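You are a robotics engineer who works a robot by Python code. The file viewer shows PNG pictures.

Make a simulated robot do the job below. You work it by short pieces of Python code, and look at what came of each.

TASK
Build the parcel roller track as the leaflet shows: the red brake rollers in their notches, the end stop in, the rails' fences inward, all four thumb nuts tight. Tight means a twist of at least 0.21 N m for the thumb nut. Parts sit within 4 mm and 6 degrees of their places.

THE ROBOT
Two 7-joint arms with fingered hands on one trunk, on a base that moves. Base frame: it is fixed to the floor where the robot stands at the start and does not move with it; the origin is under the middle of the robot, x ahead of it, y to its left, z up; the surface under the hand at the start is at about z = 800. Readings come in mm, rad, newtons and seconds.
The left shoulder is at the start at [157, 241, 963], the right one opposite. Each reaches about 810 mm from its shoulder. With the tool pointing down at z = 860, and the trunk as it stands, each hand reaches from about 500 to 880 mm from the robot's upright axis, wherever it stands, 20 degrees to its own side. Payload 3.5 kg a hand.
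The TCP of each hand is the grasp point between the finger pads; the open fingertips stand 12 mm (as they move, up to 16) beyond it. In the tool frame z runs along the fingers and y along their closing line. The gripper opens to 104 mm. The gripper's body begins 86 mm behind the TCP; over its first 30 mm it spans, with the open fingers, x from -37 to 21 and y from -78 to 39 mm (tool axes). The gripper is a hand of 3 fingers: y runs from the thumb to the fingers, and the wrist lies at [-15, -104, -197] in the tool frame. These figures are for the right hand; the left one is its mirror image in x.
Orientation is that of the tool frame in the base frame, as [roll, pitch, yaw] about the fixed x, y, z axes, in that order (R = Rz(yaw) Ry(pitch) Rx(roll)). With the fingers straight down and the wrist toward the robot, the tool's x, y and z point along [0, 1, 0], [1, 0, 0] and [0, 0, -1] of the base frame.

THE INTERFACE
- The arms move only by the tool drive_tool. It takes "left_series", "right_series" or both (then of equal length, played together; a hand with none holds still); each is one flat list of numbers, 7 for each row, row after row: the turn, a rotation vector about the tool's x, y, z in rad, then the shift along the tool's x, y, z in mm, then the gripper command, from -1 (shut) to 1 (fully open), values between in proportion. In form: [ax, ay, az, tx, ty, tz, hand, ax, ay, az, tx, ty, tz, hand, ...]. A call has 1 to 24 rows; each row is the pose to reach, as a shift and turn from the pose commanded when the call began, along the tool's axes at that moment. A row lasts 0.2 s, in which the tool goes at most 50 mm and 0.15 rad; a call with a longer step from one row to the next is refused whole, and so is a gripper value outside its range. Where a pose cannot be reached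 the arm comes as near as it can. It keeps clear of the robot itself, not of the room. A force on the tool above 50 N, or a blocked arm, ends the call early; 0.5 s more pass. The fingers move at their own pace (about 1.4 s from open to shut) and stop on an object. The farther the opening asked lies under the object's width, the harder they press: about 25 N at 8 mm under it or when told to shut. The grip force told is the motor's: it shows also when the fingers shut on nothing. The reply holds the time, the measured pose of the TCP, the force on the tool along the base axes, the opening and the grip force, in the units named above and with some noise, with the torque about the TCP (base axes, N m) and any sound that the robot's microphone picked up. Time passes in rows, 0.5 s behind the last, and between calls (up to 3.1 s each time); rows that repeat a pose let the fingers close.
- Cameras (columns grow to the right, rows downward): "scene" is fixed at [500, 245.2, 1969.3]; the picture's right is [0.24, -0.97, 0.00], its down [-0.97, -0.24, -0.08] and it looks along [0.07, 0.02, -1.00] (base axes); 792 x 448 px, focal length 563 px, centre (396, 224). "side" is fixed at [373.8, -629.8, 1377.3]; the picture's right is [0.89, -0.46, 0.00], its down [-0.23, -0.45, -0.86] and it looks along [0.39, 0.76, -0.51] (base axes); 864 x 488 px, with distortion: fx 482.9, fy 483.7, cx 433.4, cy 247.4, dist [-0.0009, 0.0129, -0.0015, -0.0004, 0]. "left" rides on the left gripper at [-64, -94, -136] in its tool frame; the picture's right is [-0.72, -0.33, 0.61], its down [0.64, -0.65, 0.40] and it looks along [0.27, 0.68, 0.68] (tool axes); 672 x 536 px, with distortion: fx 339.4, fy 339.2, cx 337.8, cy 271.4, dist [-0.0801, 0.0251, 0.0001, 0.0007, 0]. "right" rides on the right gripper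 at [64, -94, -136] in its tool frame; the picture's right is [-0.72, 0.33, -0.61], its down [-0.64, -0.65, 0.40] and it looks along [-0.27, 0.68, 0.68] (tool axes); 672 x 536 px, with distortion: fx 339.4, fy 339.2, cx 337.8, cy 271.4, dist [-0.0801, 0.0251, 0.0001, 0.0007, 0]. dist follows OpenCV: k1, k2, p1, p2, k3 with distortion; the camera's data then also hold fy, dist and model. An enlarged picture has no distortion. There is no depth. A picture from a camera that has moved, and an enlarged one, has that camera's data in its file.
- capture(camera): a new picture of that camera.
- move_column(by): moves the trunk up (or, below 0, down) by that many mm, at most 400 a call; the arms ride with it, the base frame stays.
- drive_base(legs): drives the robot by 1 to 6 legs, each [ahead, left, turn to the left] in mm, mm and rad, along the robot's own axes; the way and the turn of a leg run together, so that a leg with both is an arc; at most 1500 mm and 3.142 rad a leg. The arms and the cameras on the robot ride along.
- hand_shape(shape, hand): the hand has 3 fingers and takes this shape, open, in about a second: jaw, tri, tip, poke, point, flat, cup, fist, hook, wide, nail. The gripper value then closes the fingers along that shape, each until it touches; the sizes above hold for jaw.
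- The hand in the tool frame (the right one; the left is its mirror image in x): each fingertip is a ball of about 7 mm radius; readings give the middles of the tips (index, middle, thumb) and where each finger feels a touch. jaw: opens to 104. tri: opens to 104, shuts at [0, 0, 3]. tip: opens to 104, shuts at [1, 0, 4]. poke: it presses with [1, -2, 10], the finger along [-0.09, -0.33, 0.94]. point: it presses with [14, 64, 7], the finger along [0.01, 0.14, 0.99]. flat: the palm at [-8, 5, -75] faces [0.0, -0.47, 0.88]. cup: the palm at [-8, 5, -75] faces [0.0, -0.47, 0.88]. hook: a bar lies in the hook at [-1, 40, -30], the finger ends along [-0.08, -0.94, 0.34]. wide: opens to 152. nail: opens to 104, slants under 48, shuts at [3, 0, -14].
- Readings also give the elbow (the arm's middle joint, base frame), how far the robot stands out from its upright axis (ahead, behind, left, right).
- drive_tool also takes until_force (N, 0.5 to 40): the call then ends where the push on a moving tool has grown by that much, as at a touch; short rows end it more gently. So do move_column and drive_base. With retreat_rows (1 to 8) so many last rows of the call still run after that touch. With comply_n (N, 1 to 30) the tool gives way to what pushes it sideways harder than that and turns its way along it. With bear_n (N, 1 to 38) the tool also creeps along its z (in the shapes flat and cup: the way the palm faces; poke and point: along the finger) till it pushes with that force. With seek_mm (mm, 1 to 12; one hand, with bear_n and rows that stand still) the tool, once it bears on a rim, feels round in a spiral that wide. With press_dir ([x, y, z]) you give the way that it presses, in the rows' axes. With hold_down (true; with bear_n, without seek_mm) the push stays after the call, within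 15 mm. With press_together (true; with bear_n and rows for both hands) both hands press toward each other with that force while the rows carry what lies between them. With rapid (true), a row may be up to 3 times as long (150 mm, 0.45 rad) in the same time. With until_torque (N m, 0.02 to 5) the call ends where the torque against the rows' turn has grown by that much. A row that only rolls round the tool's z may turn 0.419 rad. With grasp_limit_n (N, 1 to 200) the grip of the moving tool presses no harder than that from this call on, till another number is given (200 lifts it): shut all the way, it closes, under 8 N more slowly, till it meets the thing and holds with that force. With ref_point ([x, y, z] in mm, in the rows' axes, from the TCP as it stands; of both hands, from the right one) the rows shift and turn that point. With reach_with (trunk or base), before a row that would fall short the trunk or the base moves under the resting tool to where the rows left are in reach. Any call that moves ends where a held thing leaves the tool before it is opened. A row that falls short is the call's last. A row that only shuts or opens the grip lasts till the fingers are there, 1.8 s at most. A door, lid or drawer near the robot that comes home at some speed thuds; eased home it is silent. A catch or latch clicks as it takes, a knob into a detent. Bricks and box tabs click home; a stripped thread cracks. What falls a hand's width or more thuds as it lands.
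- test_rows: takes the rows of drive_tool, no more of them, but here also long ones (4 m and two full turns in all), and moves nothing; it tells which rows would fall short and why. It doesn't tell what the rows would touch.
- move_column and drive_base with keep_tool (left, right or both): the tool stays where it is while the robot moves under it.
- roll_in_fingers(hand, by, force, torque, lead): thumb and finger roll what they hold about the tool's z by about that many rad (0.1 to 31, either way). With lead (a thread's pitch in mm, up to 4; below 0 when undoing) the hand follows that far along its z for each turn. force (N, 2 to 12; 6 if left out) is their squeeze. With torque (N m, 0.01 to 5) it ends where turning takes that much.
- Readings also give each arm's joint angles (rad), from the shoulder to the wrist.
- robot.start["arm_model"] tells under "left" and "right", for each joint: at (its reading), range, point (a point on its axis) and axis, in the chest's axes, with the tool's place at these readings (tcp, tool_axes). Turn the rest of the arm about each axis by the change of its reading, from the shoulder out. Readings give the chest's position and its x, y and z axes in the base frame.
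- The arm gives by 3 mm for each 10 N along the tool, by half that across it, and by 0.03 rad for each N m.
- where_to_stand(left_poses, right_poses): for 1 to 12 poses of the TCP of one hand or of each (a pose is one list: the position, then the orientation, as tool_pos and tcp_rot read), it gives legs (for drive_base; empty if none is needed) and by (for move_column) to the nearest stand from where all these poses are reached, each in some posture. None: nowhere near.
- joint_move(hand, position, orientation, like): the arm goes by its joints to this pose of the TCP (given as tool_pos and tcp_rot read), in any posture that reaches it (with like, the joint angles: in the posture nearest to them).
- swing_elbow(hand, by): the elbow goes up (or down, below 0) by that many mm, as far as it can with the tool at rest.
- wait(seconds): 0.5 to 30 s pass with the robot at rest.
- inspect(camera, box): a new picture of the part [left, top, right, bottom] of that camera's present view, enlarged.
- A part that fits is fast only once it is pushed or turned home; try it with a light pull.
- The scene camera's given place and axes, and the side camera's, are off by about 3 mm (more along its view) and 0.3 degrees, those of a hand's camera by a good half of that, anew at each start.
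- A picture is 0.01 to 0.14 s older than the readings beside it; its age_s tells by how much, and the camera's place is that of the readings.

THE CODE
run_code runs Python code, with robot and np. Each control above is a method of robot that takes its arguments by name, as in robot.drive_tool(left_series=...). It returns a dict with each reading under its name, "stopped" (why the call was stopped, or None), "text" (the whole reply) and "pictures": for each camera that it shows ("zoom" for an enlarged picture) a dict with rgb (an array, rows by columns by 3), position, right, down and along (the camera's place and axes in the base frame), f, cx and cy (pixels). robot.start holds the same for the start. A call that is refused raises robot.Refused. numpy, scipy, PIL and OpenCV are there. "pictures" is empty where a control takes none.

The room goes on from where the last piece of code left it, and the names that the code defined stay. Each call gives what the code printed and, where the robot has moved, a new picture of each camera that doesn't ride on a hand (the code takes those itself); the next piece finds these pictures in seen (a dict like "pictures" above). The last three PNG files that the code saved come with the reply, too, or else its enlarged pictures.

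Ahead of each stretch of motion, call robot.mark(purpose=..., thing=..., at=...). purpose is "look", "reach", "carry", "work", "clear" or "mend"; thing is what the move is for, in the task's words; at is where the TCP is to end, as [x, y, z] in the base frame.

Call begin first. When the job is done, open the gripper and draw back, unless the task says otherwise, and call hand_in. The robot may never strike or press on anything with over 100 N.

Request:
begin()

```text
The code runs in /workdir/runs/start0.
time: 0.0
left_tool_pos: [429.4, 369.9, 1097.8]
left_tcp_rot: [3.141, 0.0, 1.571]
left_ft_force: [0.3, 0.7, 0.0]
left_wrist_torque: [-0.02, -0.01, 0.02]
left_grip_width: 103.4
left_finger_force: 0.2
left_shape: jaw
left_fingertips: [[-5.8, 58.2, 2.9], [10.7, 58.9, 3.3], [-0.4, -59.3, 1.6]]
left_joint angles: [2.887, 1.232, -1.346, 1.833, 1.801, -2.011, 0.661]
left_elbow: [231.2, 518.5, 1068.1]
right_tool_pos: [508.5, -42.1, 1150.6]
right_tcp_rot: [3.141, 0.0, 1.572]
right_ft_force: [-0.3, 0.1, 0.8]
right_wrist_torque: [-0.03, 0.03, 0.01]
right_grip_width: 103.8
right_finger_force: 0.0
right_shape: jaw
right_fingertips: [[5.1, 58.1, 2.9], [-10.8, 59.0, 3.7], [0.4, -59.2, 2.6]]
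right_joint angles: [2.71, 0.201, -1.161, 1.326, -1.58, 2.011, -1.998]
right_elbow: [368.9, -272.4, 1175.2]
trunk travel left (down, up): [-65.0, 689.0]
robot x, y, heading: [2.2, -3.4, 0.0]
stands out: [585.0, 240.0, 583.0, 349.0]
chest position: [138.7, 0.5, 970.0]
chest axes: [[0.9226, 0.0, -0.3858], [0.0, 1.0, 0.0], [0.3858, 0.0, 0.9226]]
at 0 s; pictures: scene, side
```

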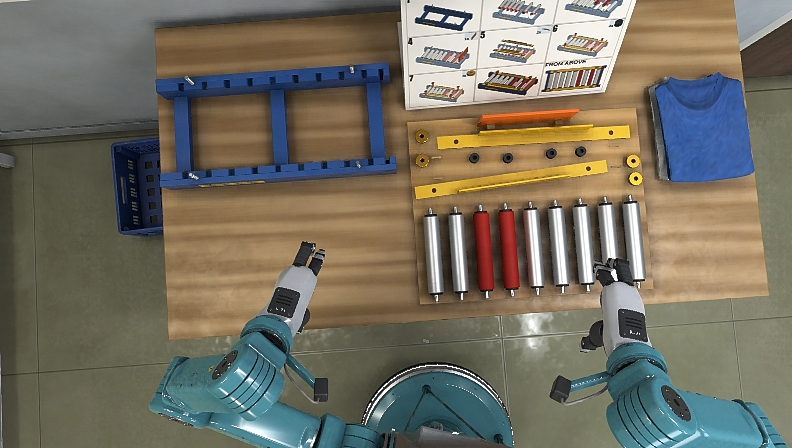

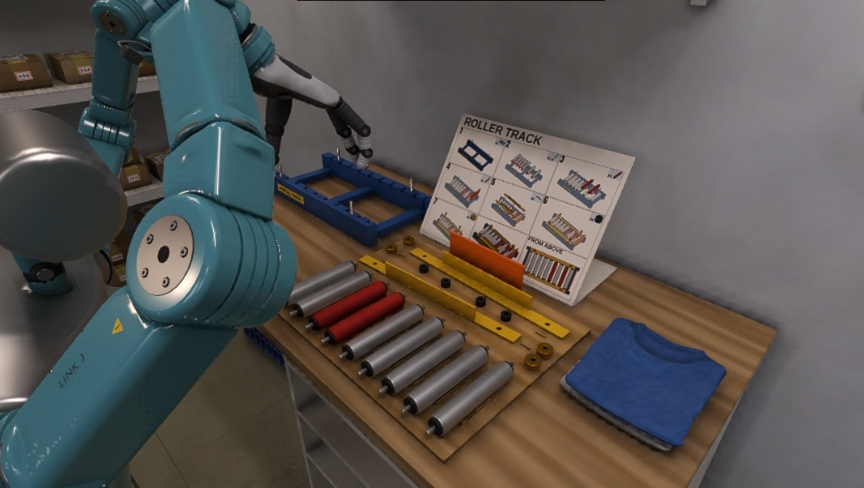

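```python
import numpy as np, cv2, json
from PIL import Image
print(robot.start.keys())
print(robot.start['arm_model'])
def save(p,name): Image.fromarray(np.asarray(p['rgb']).astype(np.uint8)).save(name)
r=robot.inspect(camera='side',box=[410,105,650,315]); save(r['pictures']['zoom'],'a.png'); print(r['text'])
r=robot.inspect(camera='scene',box=[395,0,645,115]); save(r['pictures']['zoom'],'b.png')
r=robot.inspect(camera='scene',box=[145,50,405,200]); save(r['pictures']['zoom'],'c.png')
print({k:v for k,v in r['pictures']['zoom'].items() if k!='rgb'}, r['pictures']['zoom']['rgb'].shape)
```

```text
dict_keys(['stopped', 'text', 'time', 'left_tool_pos', 'left_tcp_rot', 'left_ft_force', 'left_wrist_torque', 'left_grip_width', 'left_finger_force', 'left_shape', 'left_fingertips', 'left_joint angles', 'left_elbow', 'right_tool_pos', 'right_tcp_rot', 'right_ft_force', 'right_wrist_torque', 'right_grip_width', 'right_finger_force', 'right_shape', 'right_fingertips', 'right_joint angles', 'right_elbow', 'trunk travel left (down, up)', 'robot x, y, heading', 'stands out', 'chest position', 'chest axes', 'pictures', 'arm_model'])
{'left': {'at': [2.88625, 1.2329, -1.3453, 1.8319, 1.80083, -2.0101, 0.66131], 'range': [[-1.15192, 2.96706], [-0.40143, 2.56563], [-2.56563, 2.56563], [0.03491, 2.51327], [-2.86234, 2.86234], [-2.00713, 2.00713], [-3.00197, 3.00197]], 'point': [[20.0, 173.5, 0.0], [20.0, 240.5, 0.0], [27.6, 325.9, 29.0], [45.7, 515.8, 123.9], [47.6, 490.1, 213.9], [46.4, 384.9, 371.3], [93.9, 384.9, 343.5]], 'axis': [[0.0, -1.0, 0.0], [-0.9676, 0.0, 0.2525], [-0.0837, -0.9434, -0.3208], [0.9964, -0.0741, -0.042], [0.0063, 0.5557, -0.8314], [-0.3099, -0.7894, -0.53], [-0.8632, -0.0001, 0.5049]], 'slides': [False, False, False, False, False, False, False], 'tcp': [218.8,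 369.8, 229.6], 'tool_axes': [[-0.0002, 1.0, -0.0002], [0.9227, 0.0003, 0.3855], [0.3855, -0.0001, -0.9227]]}, 'right': {'at': [2.71015, 0.20141, -1.16099, 1.32732, -1.57882, 2.00992, -1.99753], 'range': [[-1.15192, 2.96706], [-0.40143, 2.56563], [-2.56563, 2.56563], [0.03491, 2.51327], [-2.86234, 2.86234], [-2.00713, 2.00713], [-3.00197, 3.00197]], 'point': [[20.0, -173.5, 0.0], [20.0, -240.5, 0.0], [57.1, -258.6, 80.5], [135.4, -275.1, 278.0], [132.9, -213.5, 348.4], [99.2, -57.5, 450.3], [146.7, -57.5, 422.6]], 'axis': [[0.0, -1.0, 0.0], [0.9084, 0.0, -0.4181], [0.4097, -0.2001, 0.89], [-0.8665, -0.3904, 0.3111], [-0.178, 0.8239, 0.5381], [-0.4595, 0.414, -0.7858], [0.8633, 0.0002, -0.5047]], 'slides': [False, False, False, False, False, False, False], 'tcp': [271.7, -42.4, 308.6], 'tool_axes': [[-0.0001, 1.0, 0.0001], [0.9226, 0.0001, 0.3857], [0.3857, 0.0001, -0.9226]]}}
2.32 times; it has an f, cx and cy of its own
{'position': array([ 500. ,  245.2, 1969.3]), 'right': array([ 0.2359, -0.9718,  0.    ]), 'down': array([-0.9689, -0.2352, -0.0767]), 'along': array([ 0.0746,  0.0181, -0.9971]), 'f': 1682.0, 'cx': 757.4, 'cy': 519.7, 'age_s': 0.093} (448, 792, 3)
at 0 s; pictures: a.png, b.png, c.png
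```

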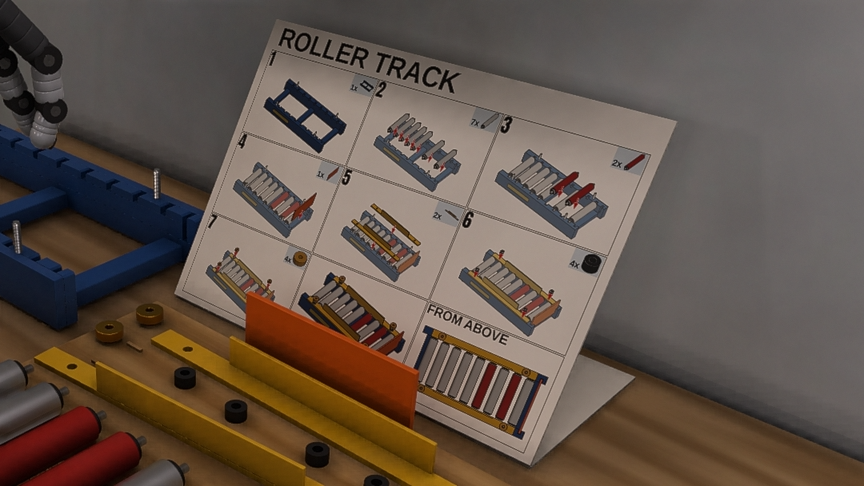

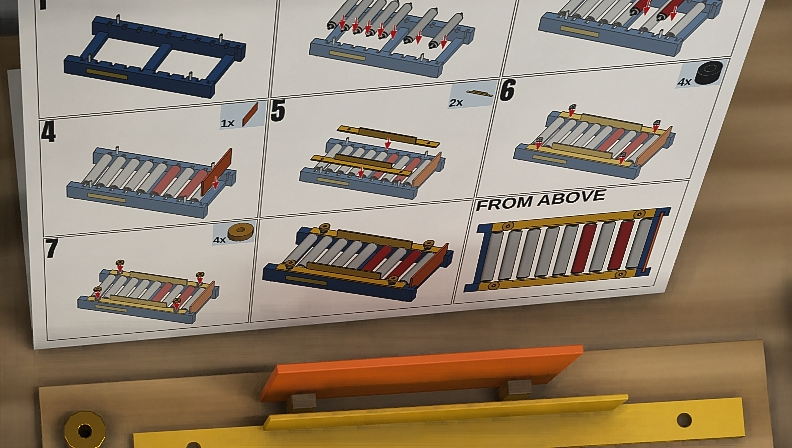

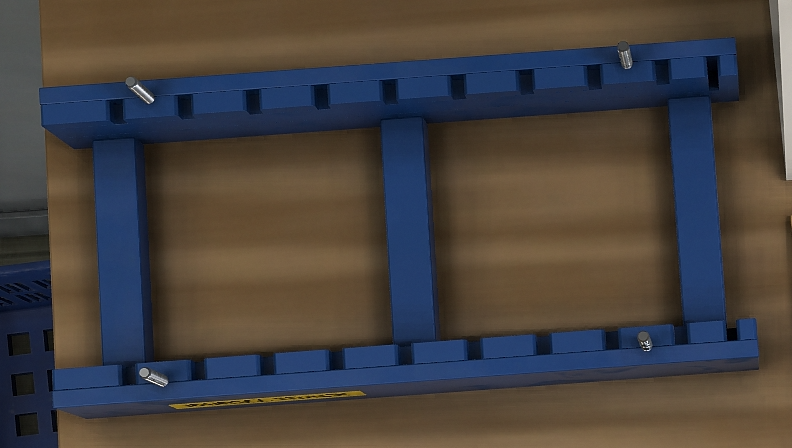

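```python
def zoom(cam,box,name):
    r=robot.inspect(camera=cam,box=[int(b) for b in box]); p=r['pictures']['zoom']; save(p,name); return p
zoom('scene',[535,50,615,100],'a.png');
zoom('scene',[470,50,550,100],'b.png');
zoom('scene',[405,50,485,105],'c.png');
```

```text
at 0 s; pictures: a.png, b.png, c.png
```

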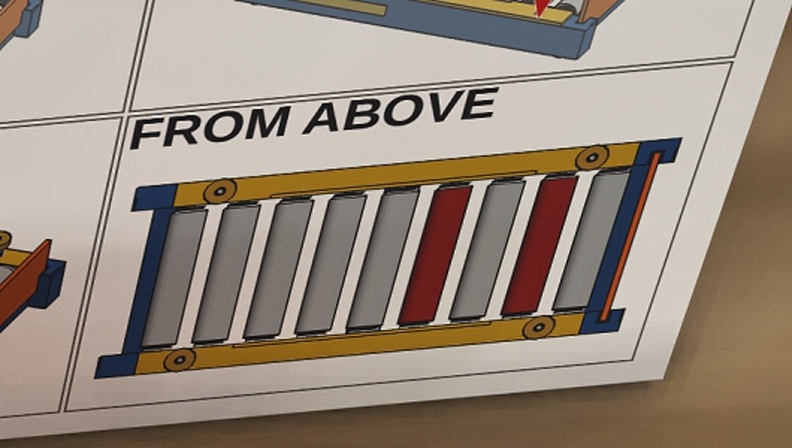

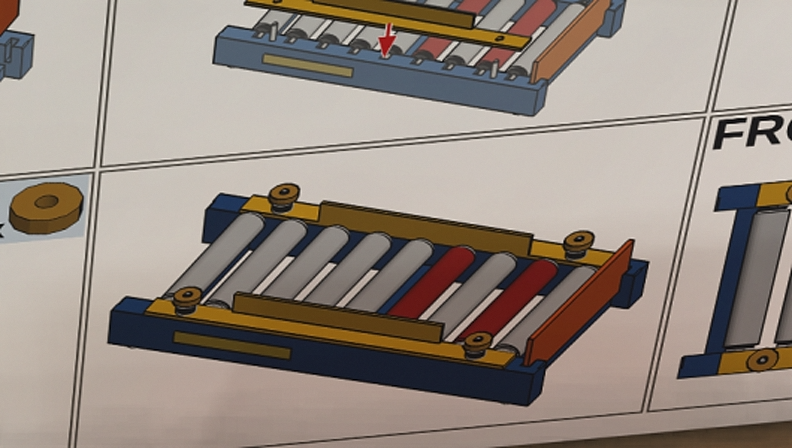

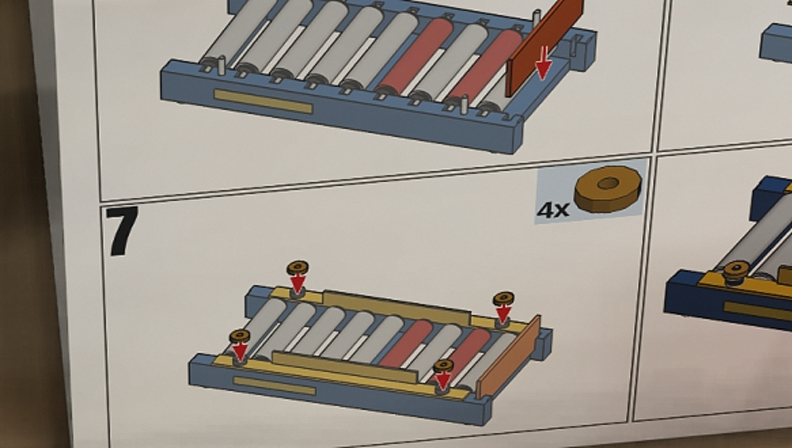

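```python
zoom('scene',[470,20,550,70],'a.png');
zoom('scene',[545,15,630,65],'b.png');
zoom('scene',[405,25,485,75],'c.png');
```

```text
at 0 s; pictures: a.png, b.png, c.png
```

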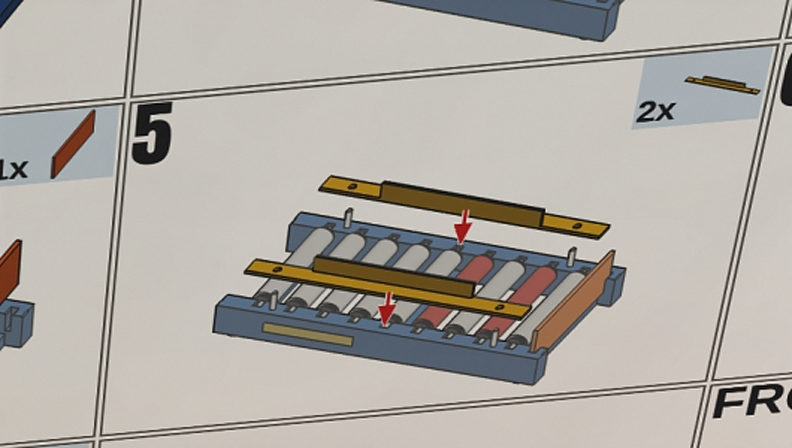

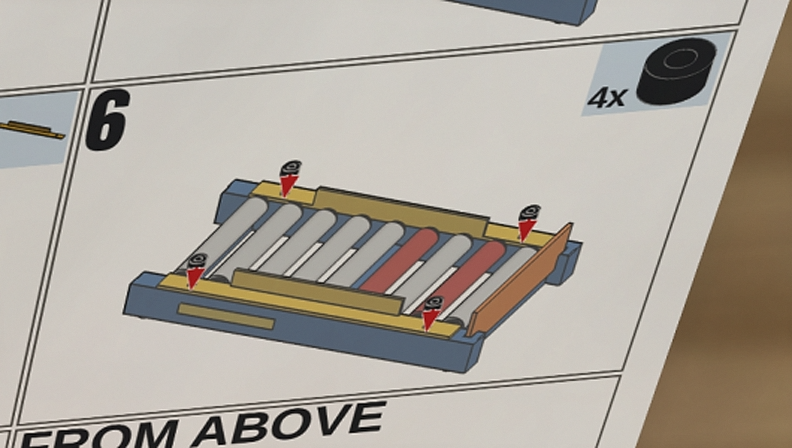

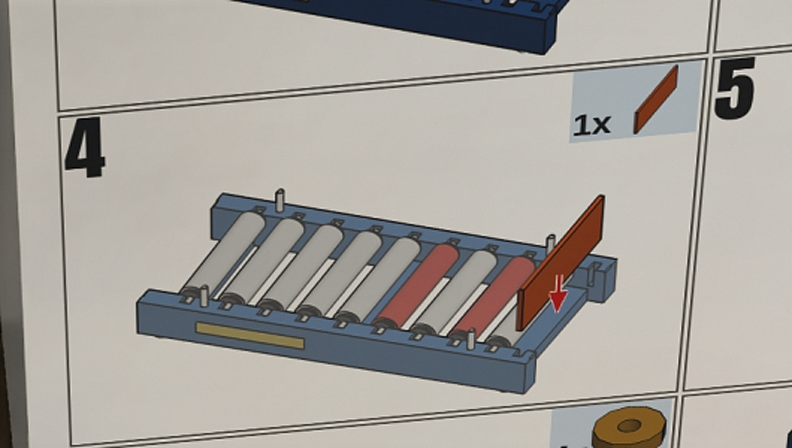

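```python
zoom('scene',[400,100,660,200],'a.png');
zoom('scene',[400,185,660,310],'b.png');
zoom('side',[345,220,590,380],'c.png');
```

```text
at 0 s; pictures: a.png, b.png, c.png
```

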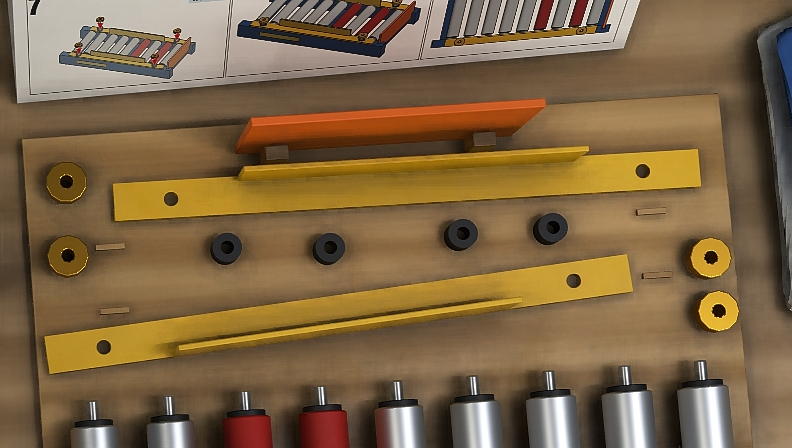

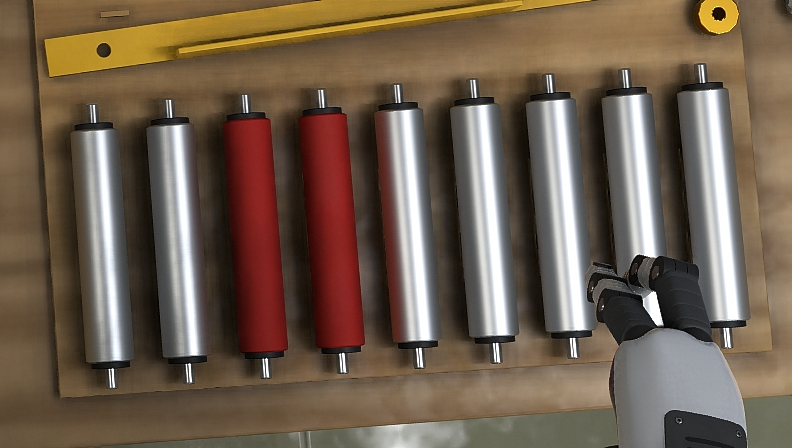

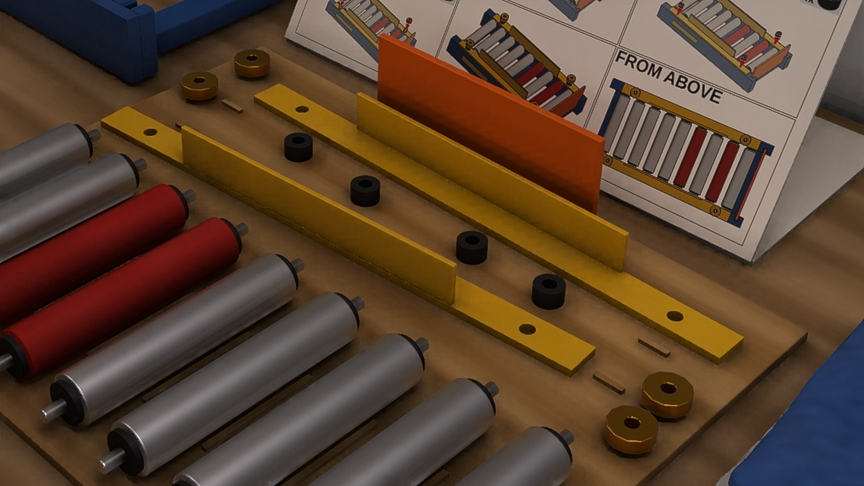

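```python
zoom('side',[265,140,445,255],'a.png');
zoom('side',[495,140,625,215],'b.png');
zoom('side',[280,255,530,465],'c.png');
```

```text
at 0 s; pictures: a.png, b.png, c.png
```

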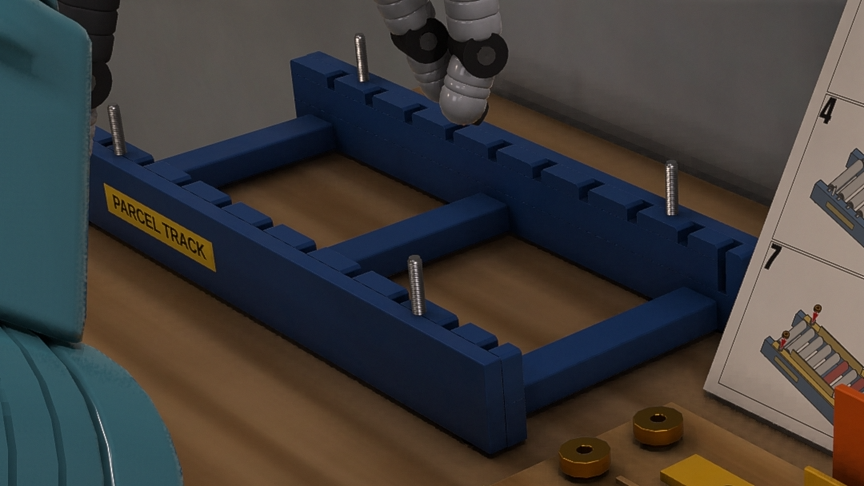

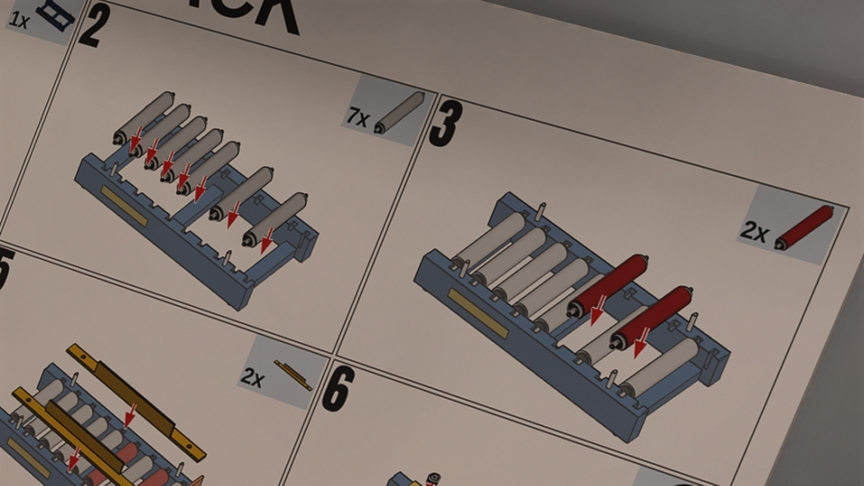

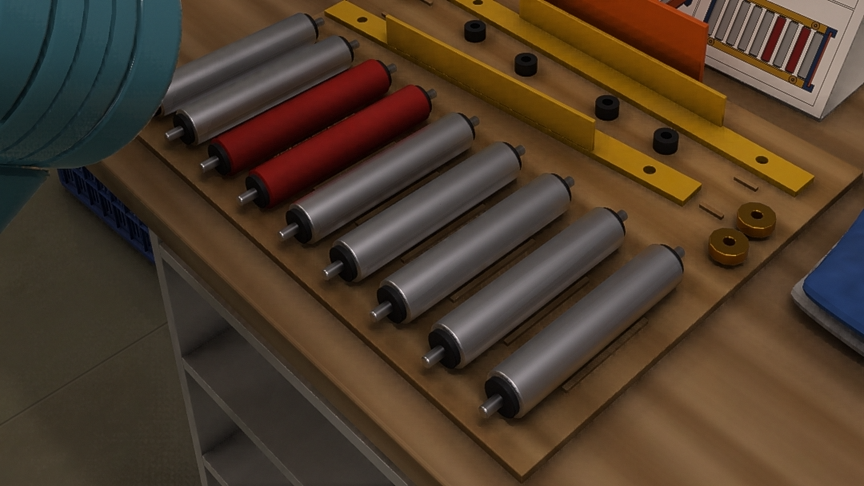

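```python
from scipy.spatial.transform import Rotation as Rot
def cam(p): return {k:(np.array(v,float) if isinstance(v,(list,np.ndarray)) and k!='rgb' else v) for k,v in p.items() if k!='rgb'}
def Kof(p):
    return np.array([[p['f'],0,p['cx']],[0,p.get('fy',p['f']),p['cy']],[0,0,1.]])
def Rc(p):
    M=np.array([p['right'],p['down'],p['along']],float).T
    U,S,Vt=np.linalg.svd(M); return U@Vt
def ray(p,u,v):
    if p.get('dist') is not None:
        xy=cv2.undistortPoints(np.array([[[u,v]]],float),Kof(p),np.array(p['dist'],float))[0,0]
    else: xy=[(u-p['cx'])/p['f'],(v-p['cy'])/p.get('fy',p['f'])]
    d=Rc(p)@np.array([xy[0],xy[1],1]); return np.array(p['position'],float),d/np.linalg.norm(d)
def onz(p,u,v,z):
    o,d=ray(p,u,v); return o+d*(z-o[2])/d[2]
def tri(*obs):
    A=np.zeros((3,3));b=np.zeros(3);rs=[]
    for p,u,v in obs:
        o,d=ray(p,u,v);M=np.eye(3)-np.outer(d,d);A+=M;b+=M@o;rs.append((M,o))
    X=np.linalg.solve(A,b); return X,[round(float(np.linalg.norm(M@(X-o))),2) for M,o in rs]
def proj(p,X):
    X=np.atleast_2d(np.array(X,float)); c=(X-np.array(p['position']))@Rc(p)
    d=np.array(p['dist'],float) if p.get('dist') is not None else np.zeros(5)
    uv,_=cv2.projectPoints(c,np.zeros(3),np.zeros(3),Kof(p),d); return uv[:,0,:]
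np.set_printoptions(precision=2,suppress=True,linewidth=160)
L0=robot.capture(camera='left')['pictures']['left']; R0=robot.capture(camera='right')['pictures']['right']
save(L0,'a.png');save(R0,'b.png')
print(cam(L0));print(cam(R0)); print(cam(robot.start['pictures']['side']))
```

```text
{'position': array([ 334.5,  305.1, 1232.9]), 'right': array([-0.33, -0.72, -0.61]), 'down': array([-0.65,  0.64, -0.4 ]), 'along': array([ 0.68,  0.27, -0.68]), 'f': 339.4, 'cx': 337.8, 'cy': 271.4, 'fy': 339.2, 'dist': array([-0.08,  0.03,  0.  ,  0.  ,  0.  ]), 'model': 'radial', 'age_s': 0.099}
{'position': array([ 414.5,   22.7, 1285.8]), 'right': array([ 0.33, -0.72,  0.61]), 'down': array([-0.65, -0.64, -0.4 ]), 'along': array([ 0.68, -0.27, -0.68]), 'f': 339.4, 'cx': 337.8, 'cy': 271.4, 'fy': 339.2, 'dist': array([-0.08,  0.03,  0.  ,  0.  ,  0.  ]), 'model': 'radial', 'age_s': 0.1}
{'position': array([ 373.8, -629.8, 1377.3]), 'right': array([ 0.89, -0.46,  0.  ]), 'down': array([-0.23, -0.45, -0.86]), 'along': array([ 0.39,  0.76, -0.51]), 'f': 482.9, 'cx': 433.4, 'cy': 247.4, 'fy': 483.7, 'dist': array([-0.  ,  0.01, -0.  , -0.  ,  0.  ]), 'model': 'radial', 'age_s': 0.099}
at 0 s; pictures: a.png, b.png
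```

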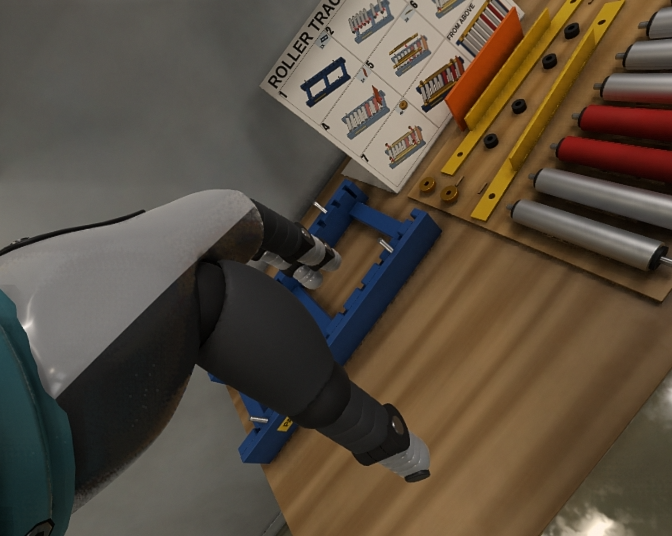

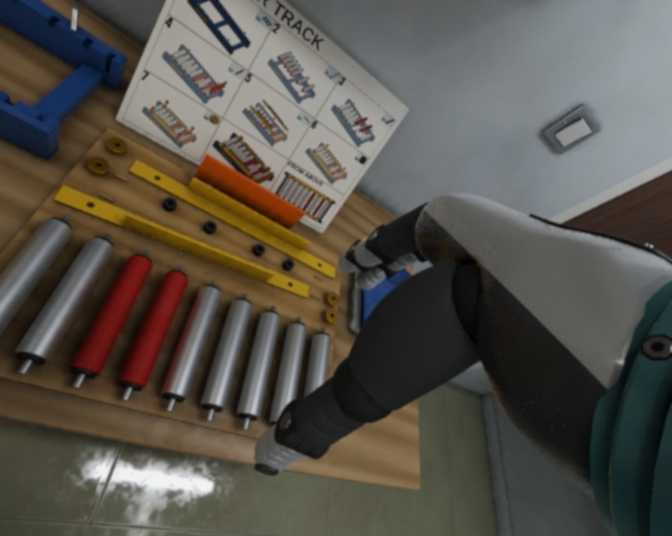

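```python
Z={}
Z['sA']=zoom('scene',[150,55,282,130],'a.png')
Z['sB']=zoom('scene',[270,50,402,125],'b.png')
Z['sC']=zoom('scene',[150,130,282,205],'c.png')
```

```text
at 0 s; pictures: a.png, b.png, c.png
```

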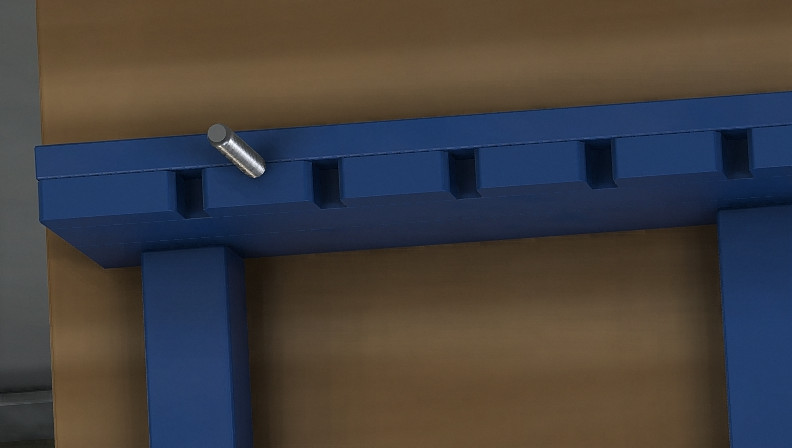

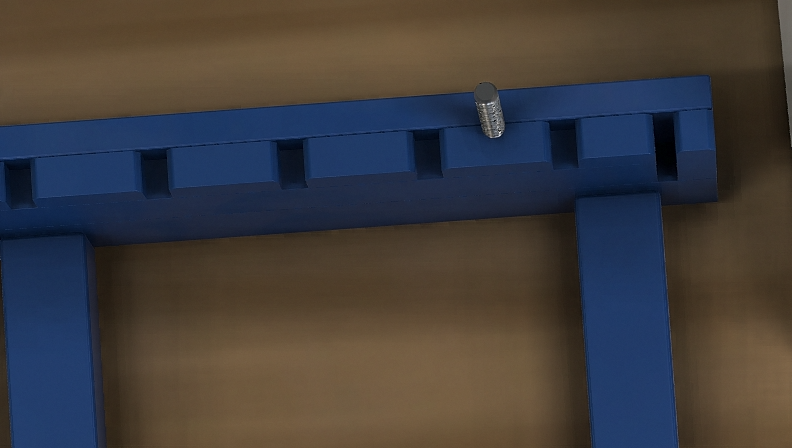

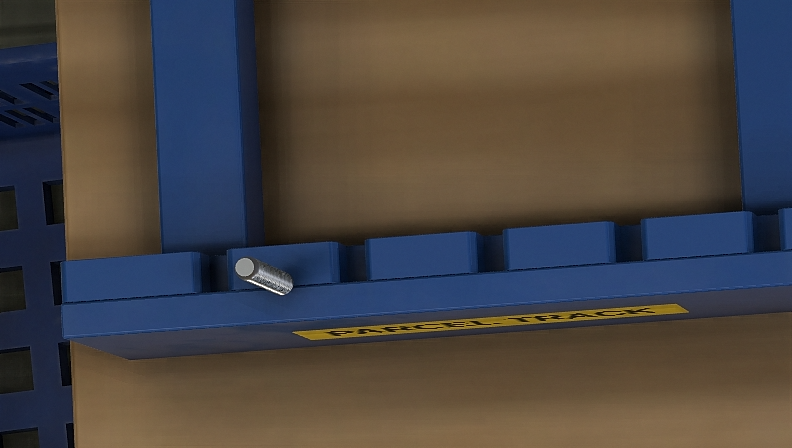

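```python
Z['sD']=zoom('scene',[275,125,407,200],'a.png')
Z['dA']=zoom('side',[265,140,409,221],'b.png')
Z['dB']=zoom('side',[315,170,459,251],'c.png')
```

```text
at 0 s; pictures: a.png, b.png, c.png
```

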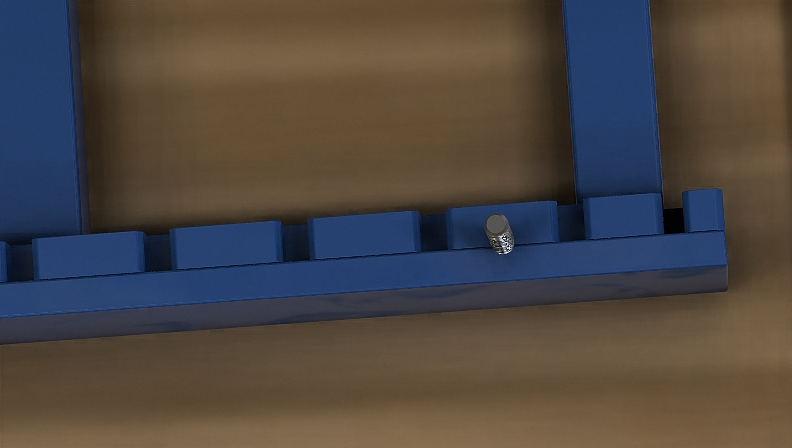

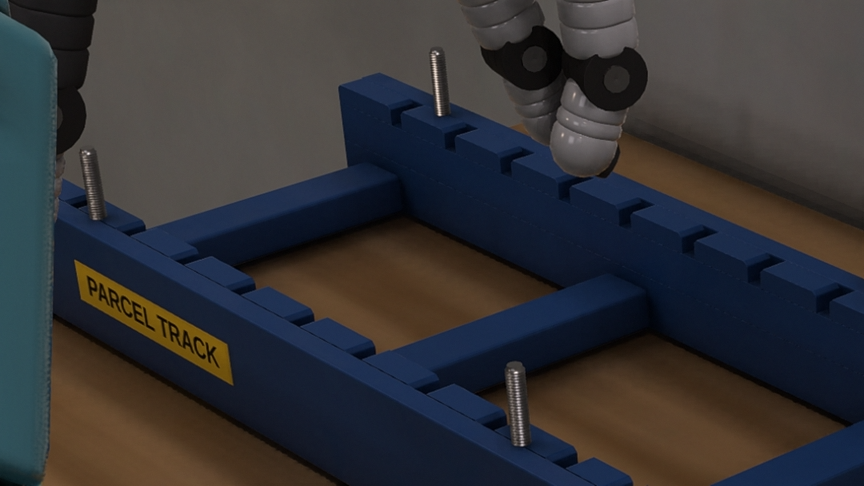

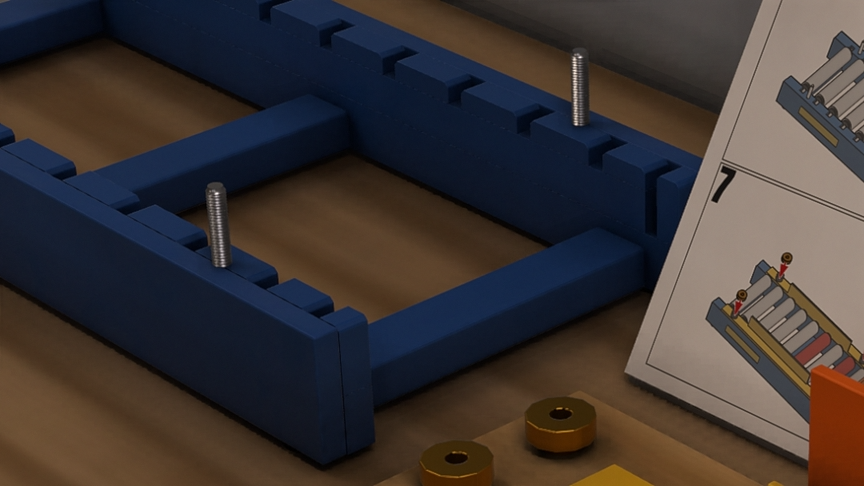

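```python
st={}
st['FL']=tri((Z['sA'],217,133),(Z['dA'],437,50))
st['FR']=tri((Z['sB'],485,92),(Z['dB'],580,52))
st['NL']=tri((Z['sC'],245,267),(Z['dA'],88,151))
st['NR']=tri((Z['sD'],497,223),(Z['dB'],216,187))
for k,v in st.items(): print(k,v)
print('bases')
print(tri((Z['sA'],256,169),(Z['dA'],443,112)))
print(tri((Z['sB'],494,129),(Z['dB'],581,122)))
print(tri((Z['sC'],284,286),(Z['dA'],98,216)))
print(tri((Z['sD'],504,245),(Z['dB'],222,263)))
print('corner top NR',tri((Z['sD'],727,265),(Z['dB'],314,339)))
print('corner bot NR',tri((Z['sD'],727,291),(Z['dB'],324,465)))
print('corner top FL inner',tri((Z['sA'],39,221),(Z['dA'],339,86)))
Z['sE']=zoom('scene',[405,115,537,190],'a.png')
Z['sF']=zoom('scene',[520,100,652,175],'b.png')
Z['sG']=zoom('scene',[520,135,652,210],'c.png')
```

```text
FL (array([758.16, 730.84, 896.55]), [4.33, 4.33])
FR (array([857.35, 424.9 , 895.14]), [4.42, 4.42])
NL (array([575.27, 671.69, 895.82]), [4.33, 4.33])
NR (array([674.24, 365.15, 895.72]), [4.69, 4.69])
bases
(array([757.23, 729.09, 865.  ]), [4.14, 4.14])
(array([856.61, 424.2 , 862.89]), [4.35, 4.35])
(array([574.46, 669.66, 865.08]), [4.34, 4.34])
(array([673.3 , 364.66, 863.13]), [4.43, 4.43])
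corner top NR (array([684.32, 291.23, 861.74]), [4.61, 4.61])
corner bot NR (array([684.6 , 291.34, 806.55]), [4.83, 4.83])
corner top FL inner (array([723.22, 796.3 , 862.55]), [4.29, 4.29])
at 0 s; pictures: a.png, b.png, c.png
```

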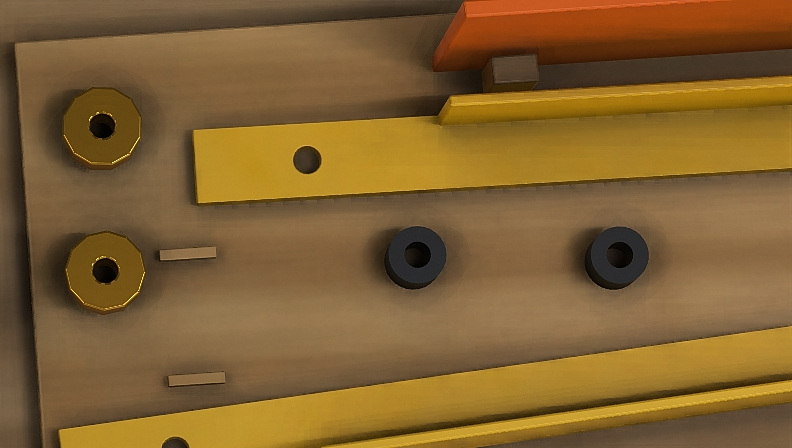

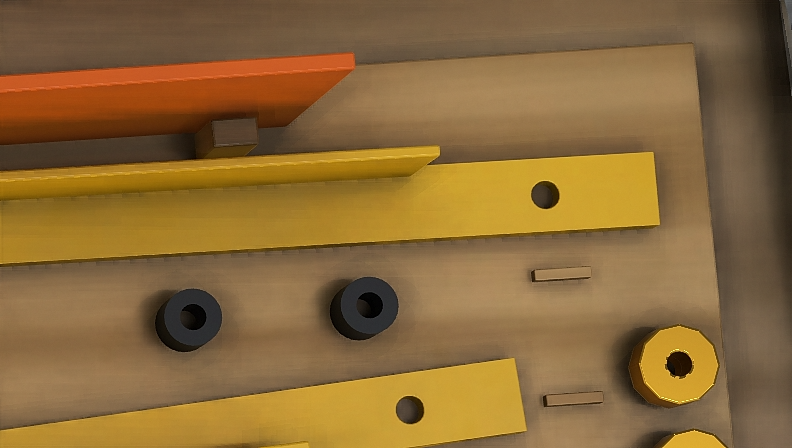

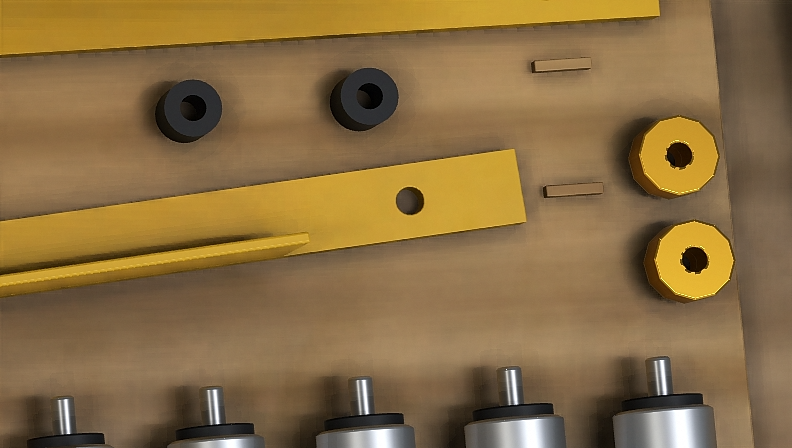

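```python
Z['dE']=zoom('side',[350,222,494,303],'a.png')
Z['dF']=zoom('side',[440,245,584,326],'b.png')
Z['dG']=zoom('side',[450,295,594,376],'c.png')
```

```text
at 0 s; pictures: a.png, b.png, c.png
```

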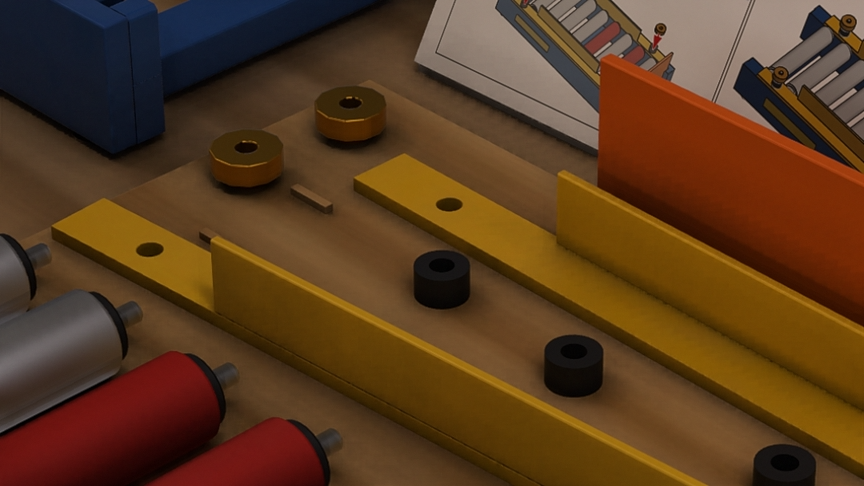

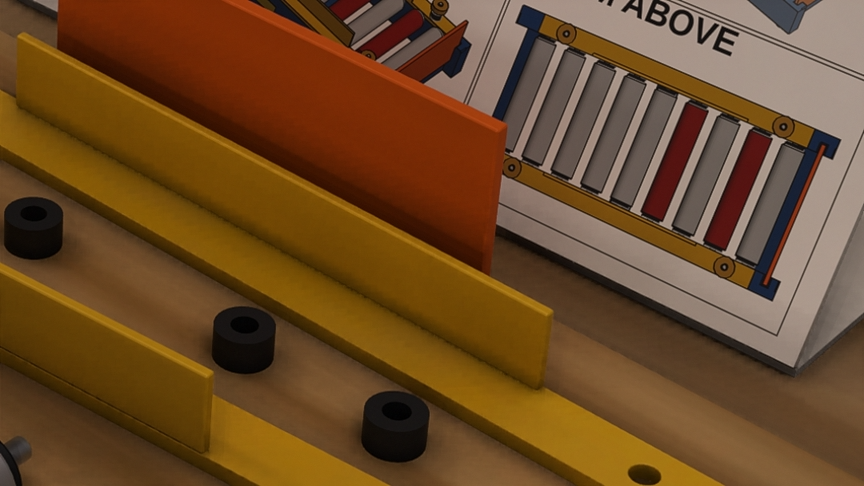

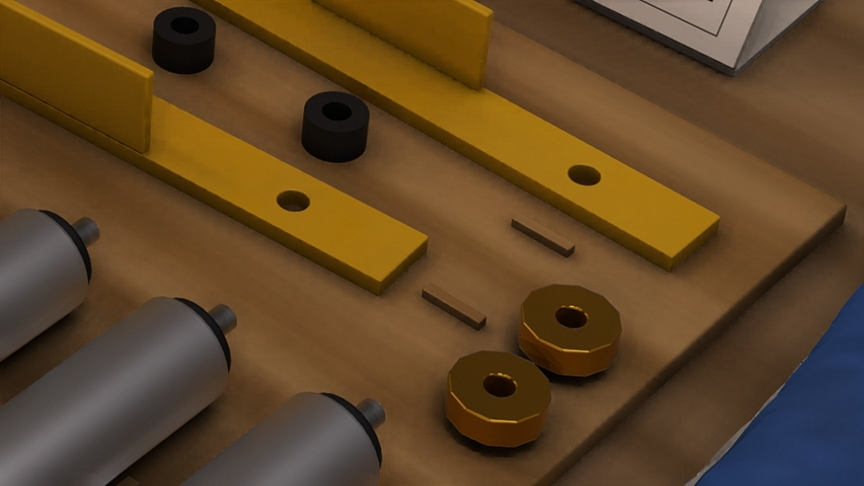

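```python
Z['lA']=zoom('left',[400,120,530,224],'a.png')
Z['lB']=zoom('left',[290,170,450,298],'b.png')
Z['lC']=zoom('left',[490,0,640,120],'c.png')
print(cam(Z['lA']))
```

```text
{'position': array([ 334.5,  305.1, 1232.9]), 'right': array([-0.33, -0.72, -0.61]), 'down': array([-0.65,  0.64, -0.4 ]), 'along': array([ 0.68,  0.27, -0.68]), 'f': 1665.2, 'cx': -306.2, 'cy': 771.2, 'age_s': 0.099}
at 0 s; pictures: a.png, b.png, c.png
```

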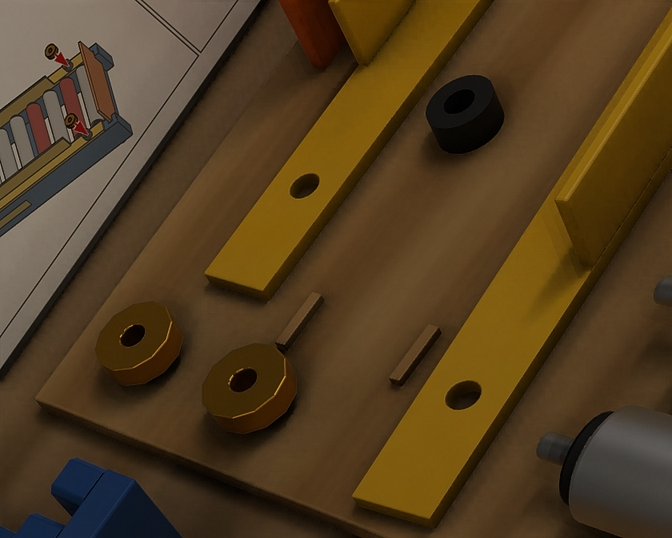

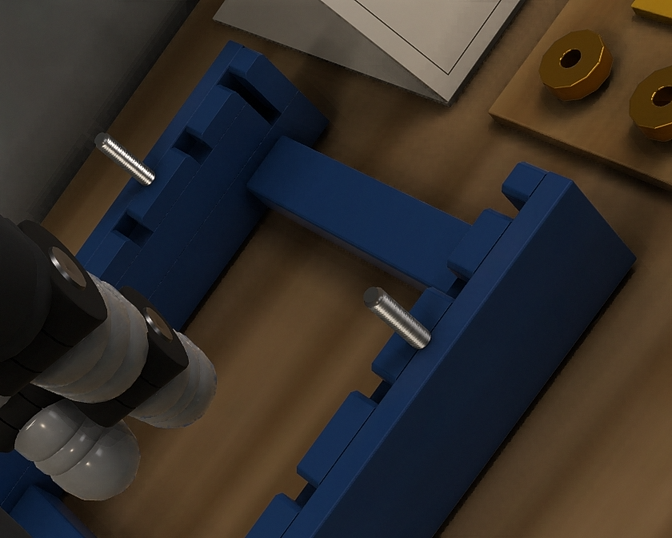

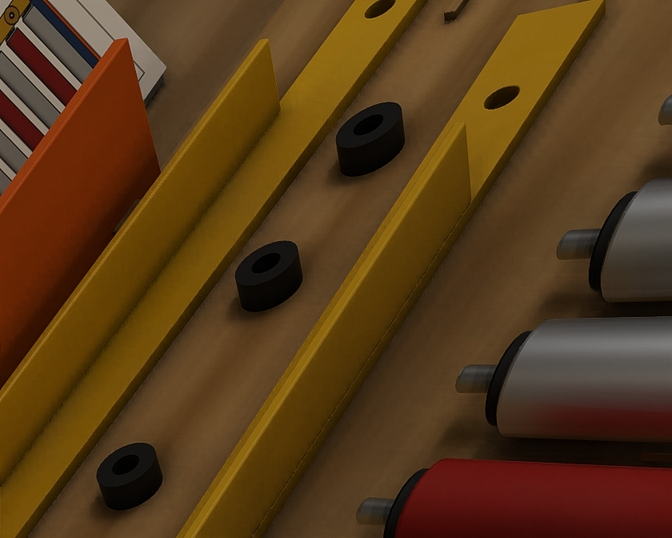

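```python
Z['rA']=zoom('right',[50,115,220,251],'a.png')
Z['rB']=zoom('right',[215,205,365,325],'b.png')
Z['lD']=zoom('left',[205,370,325,466],'c.png')
```

```text
at 0 s; pictures: a.png, b.png, c.png
```

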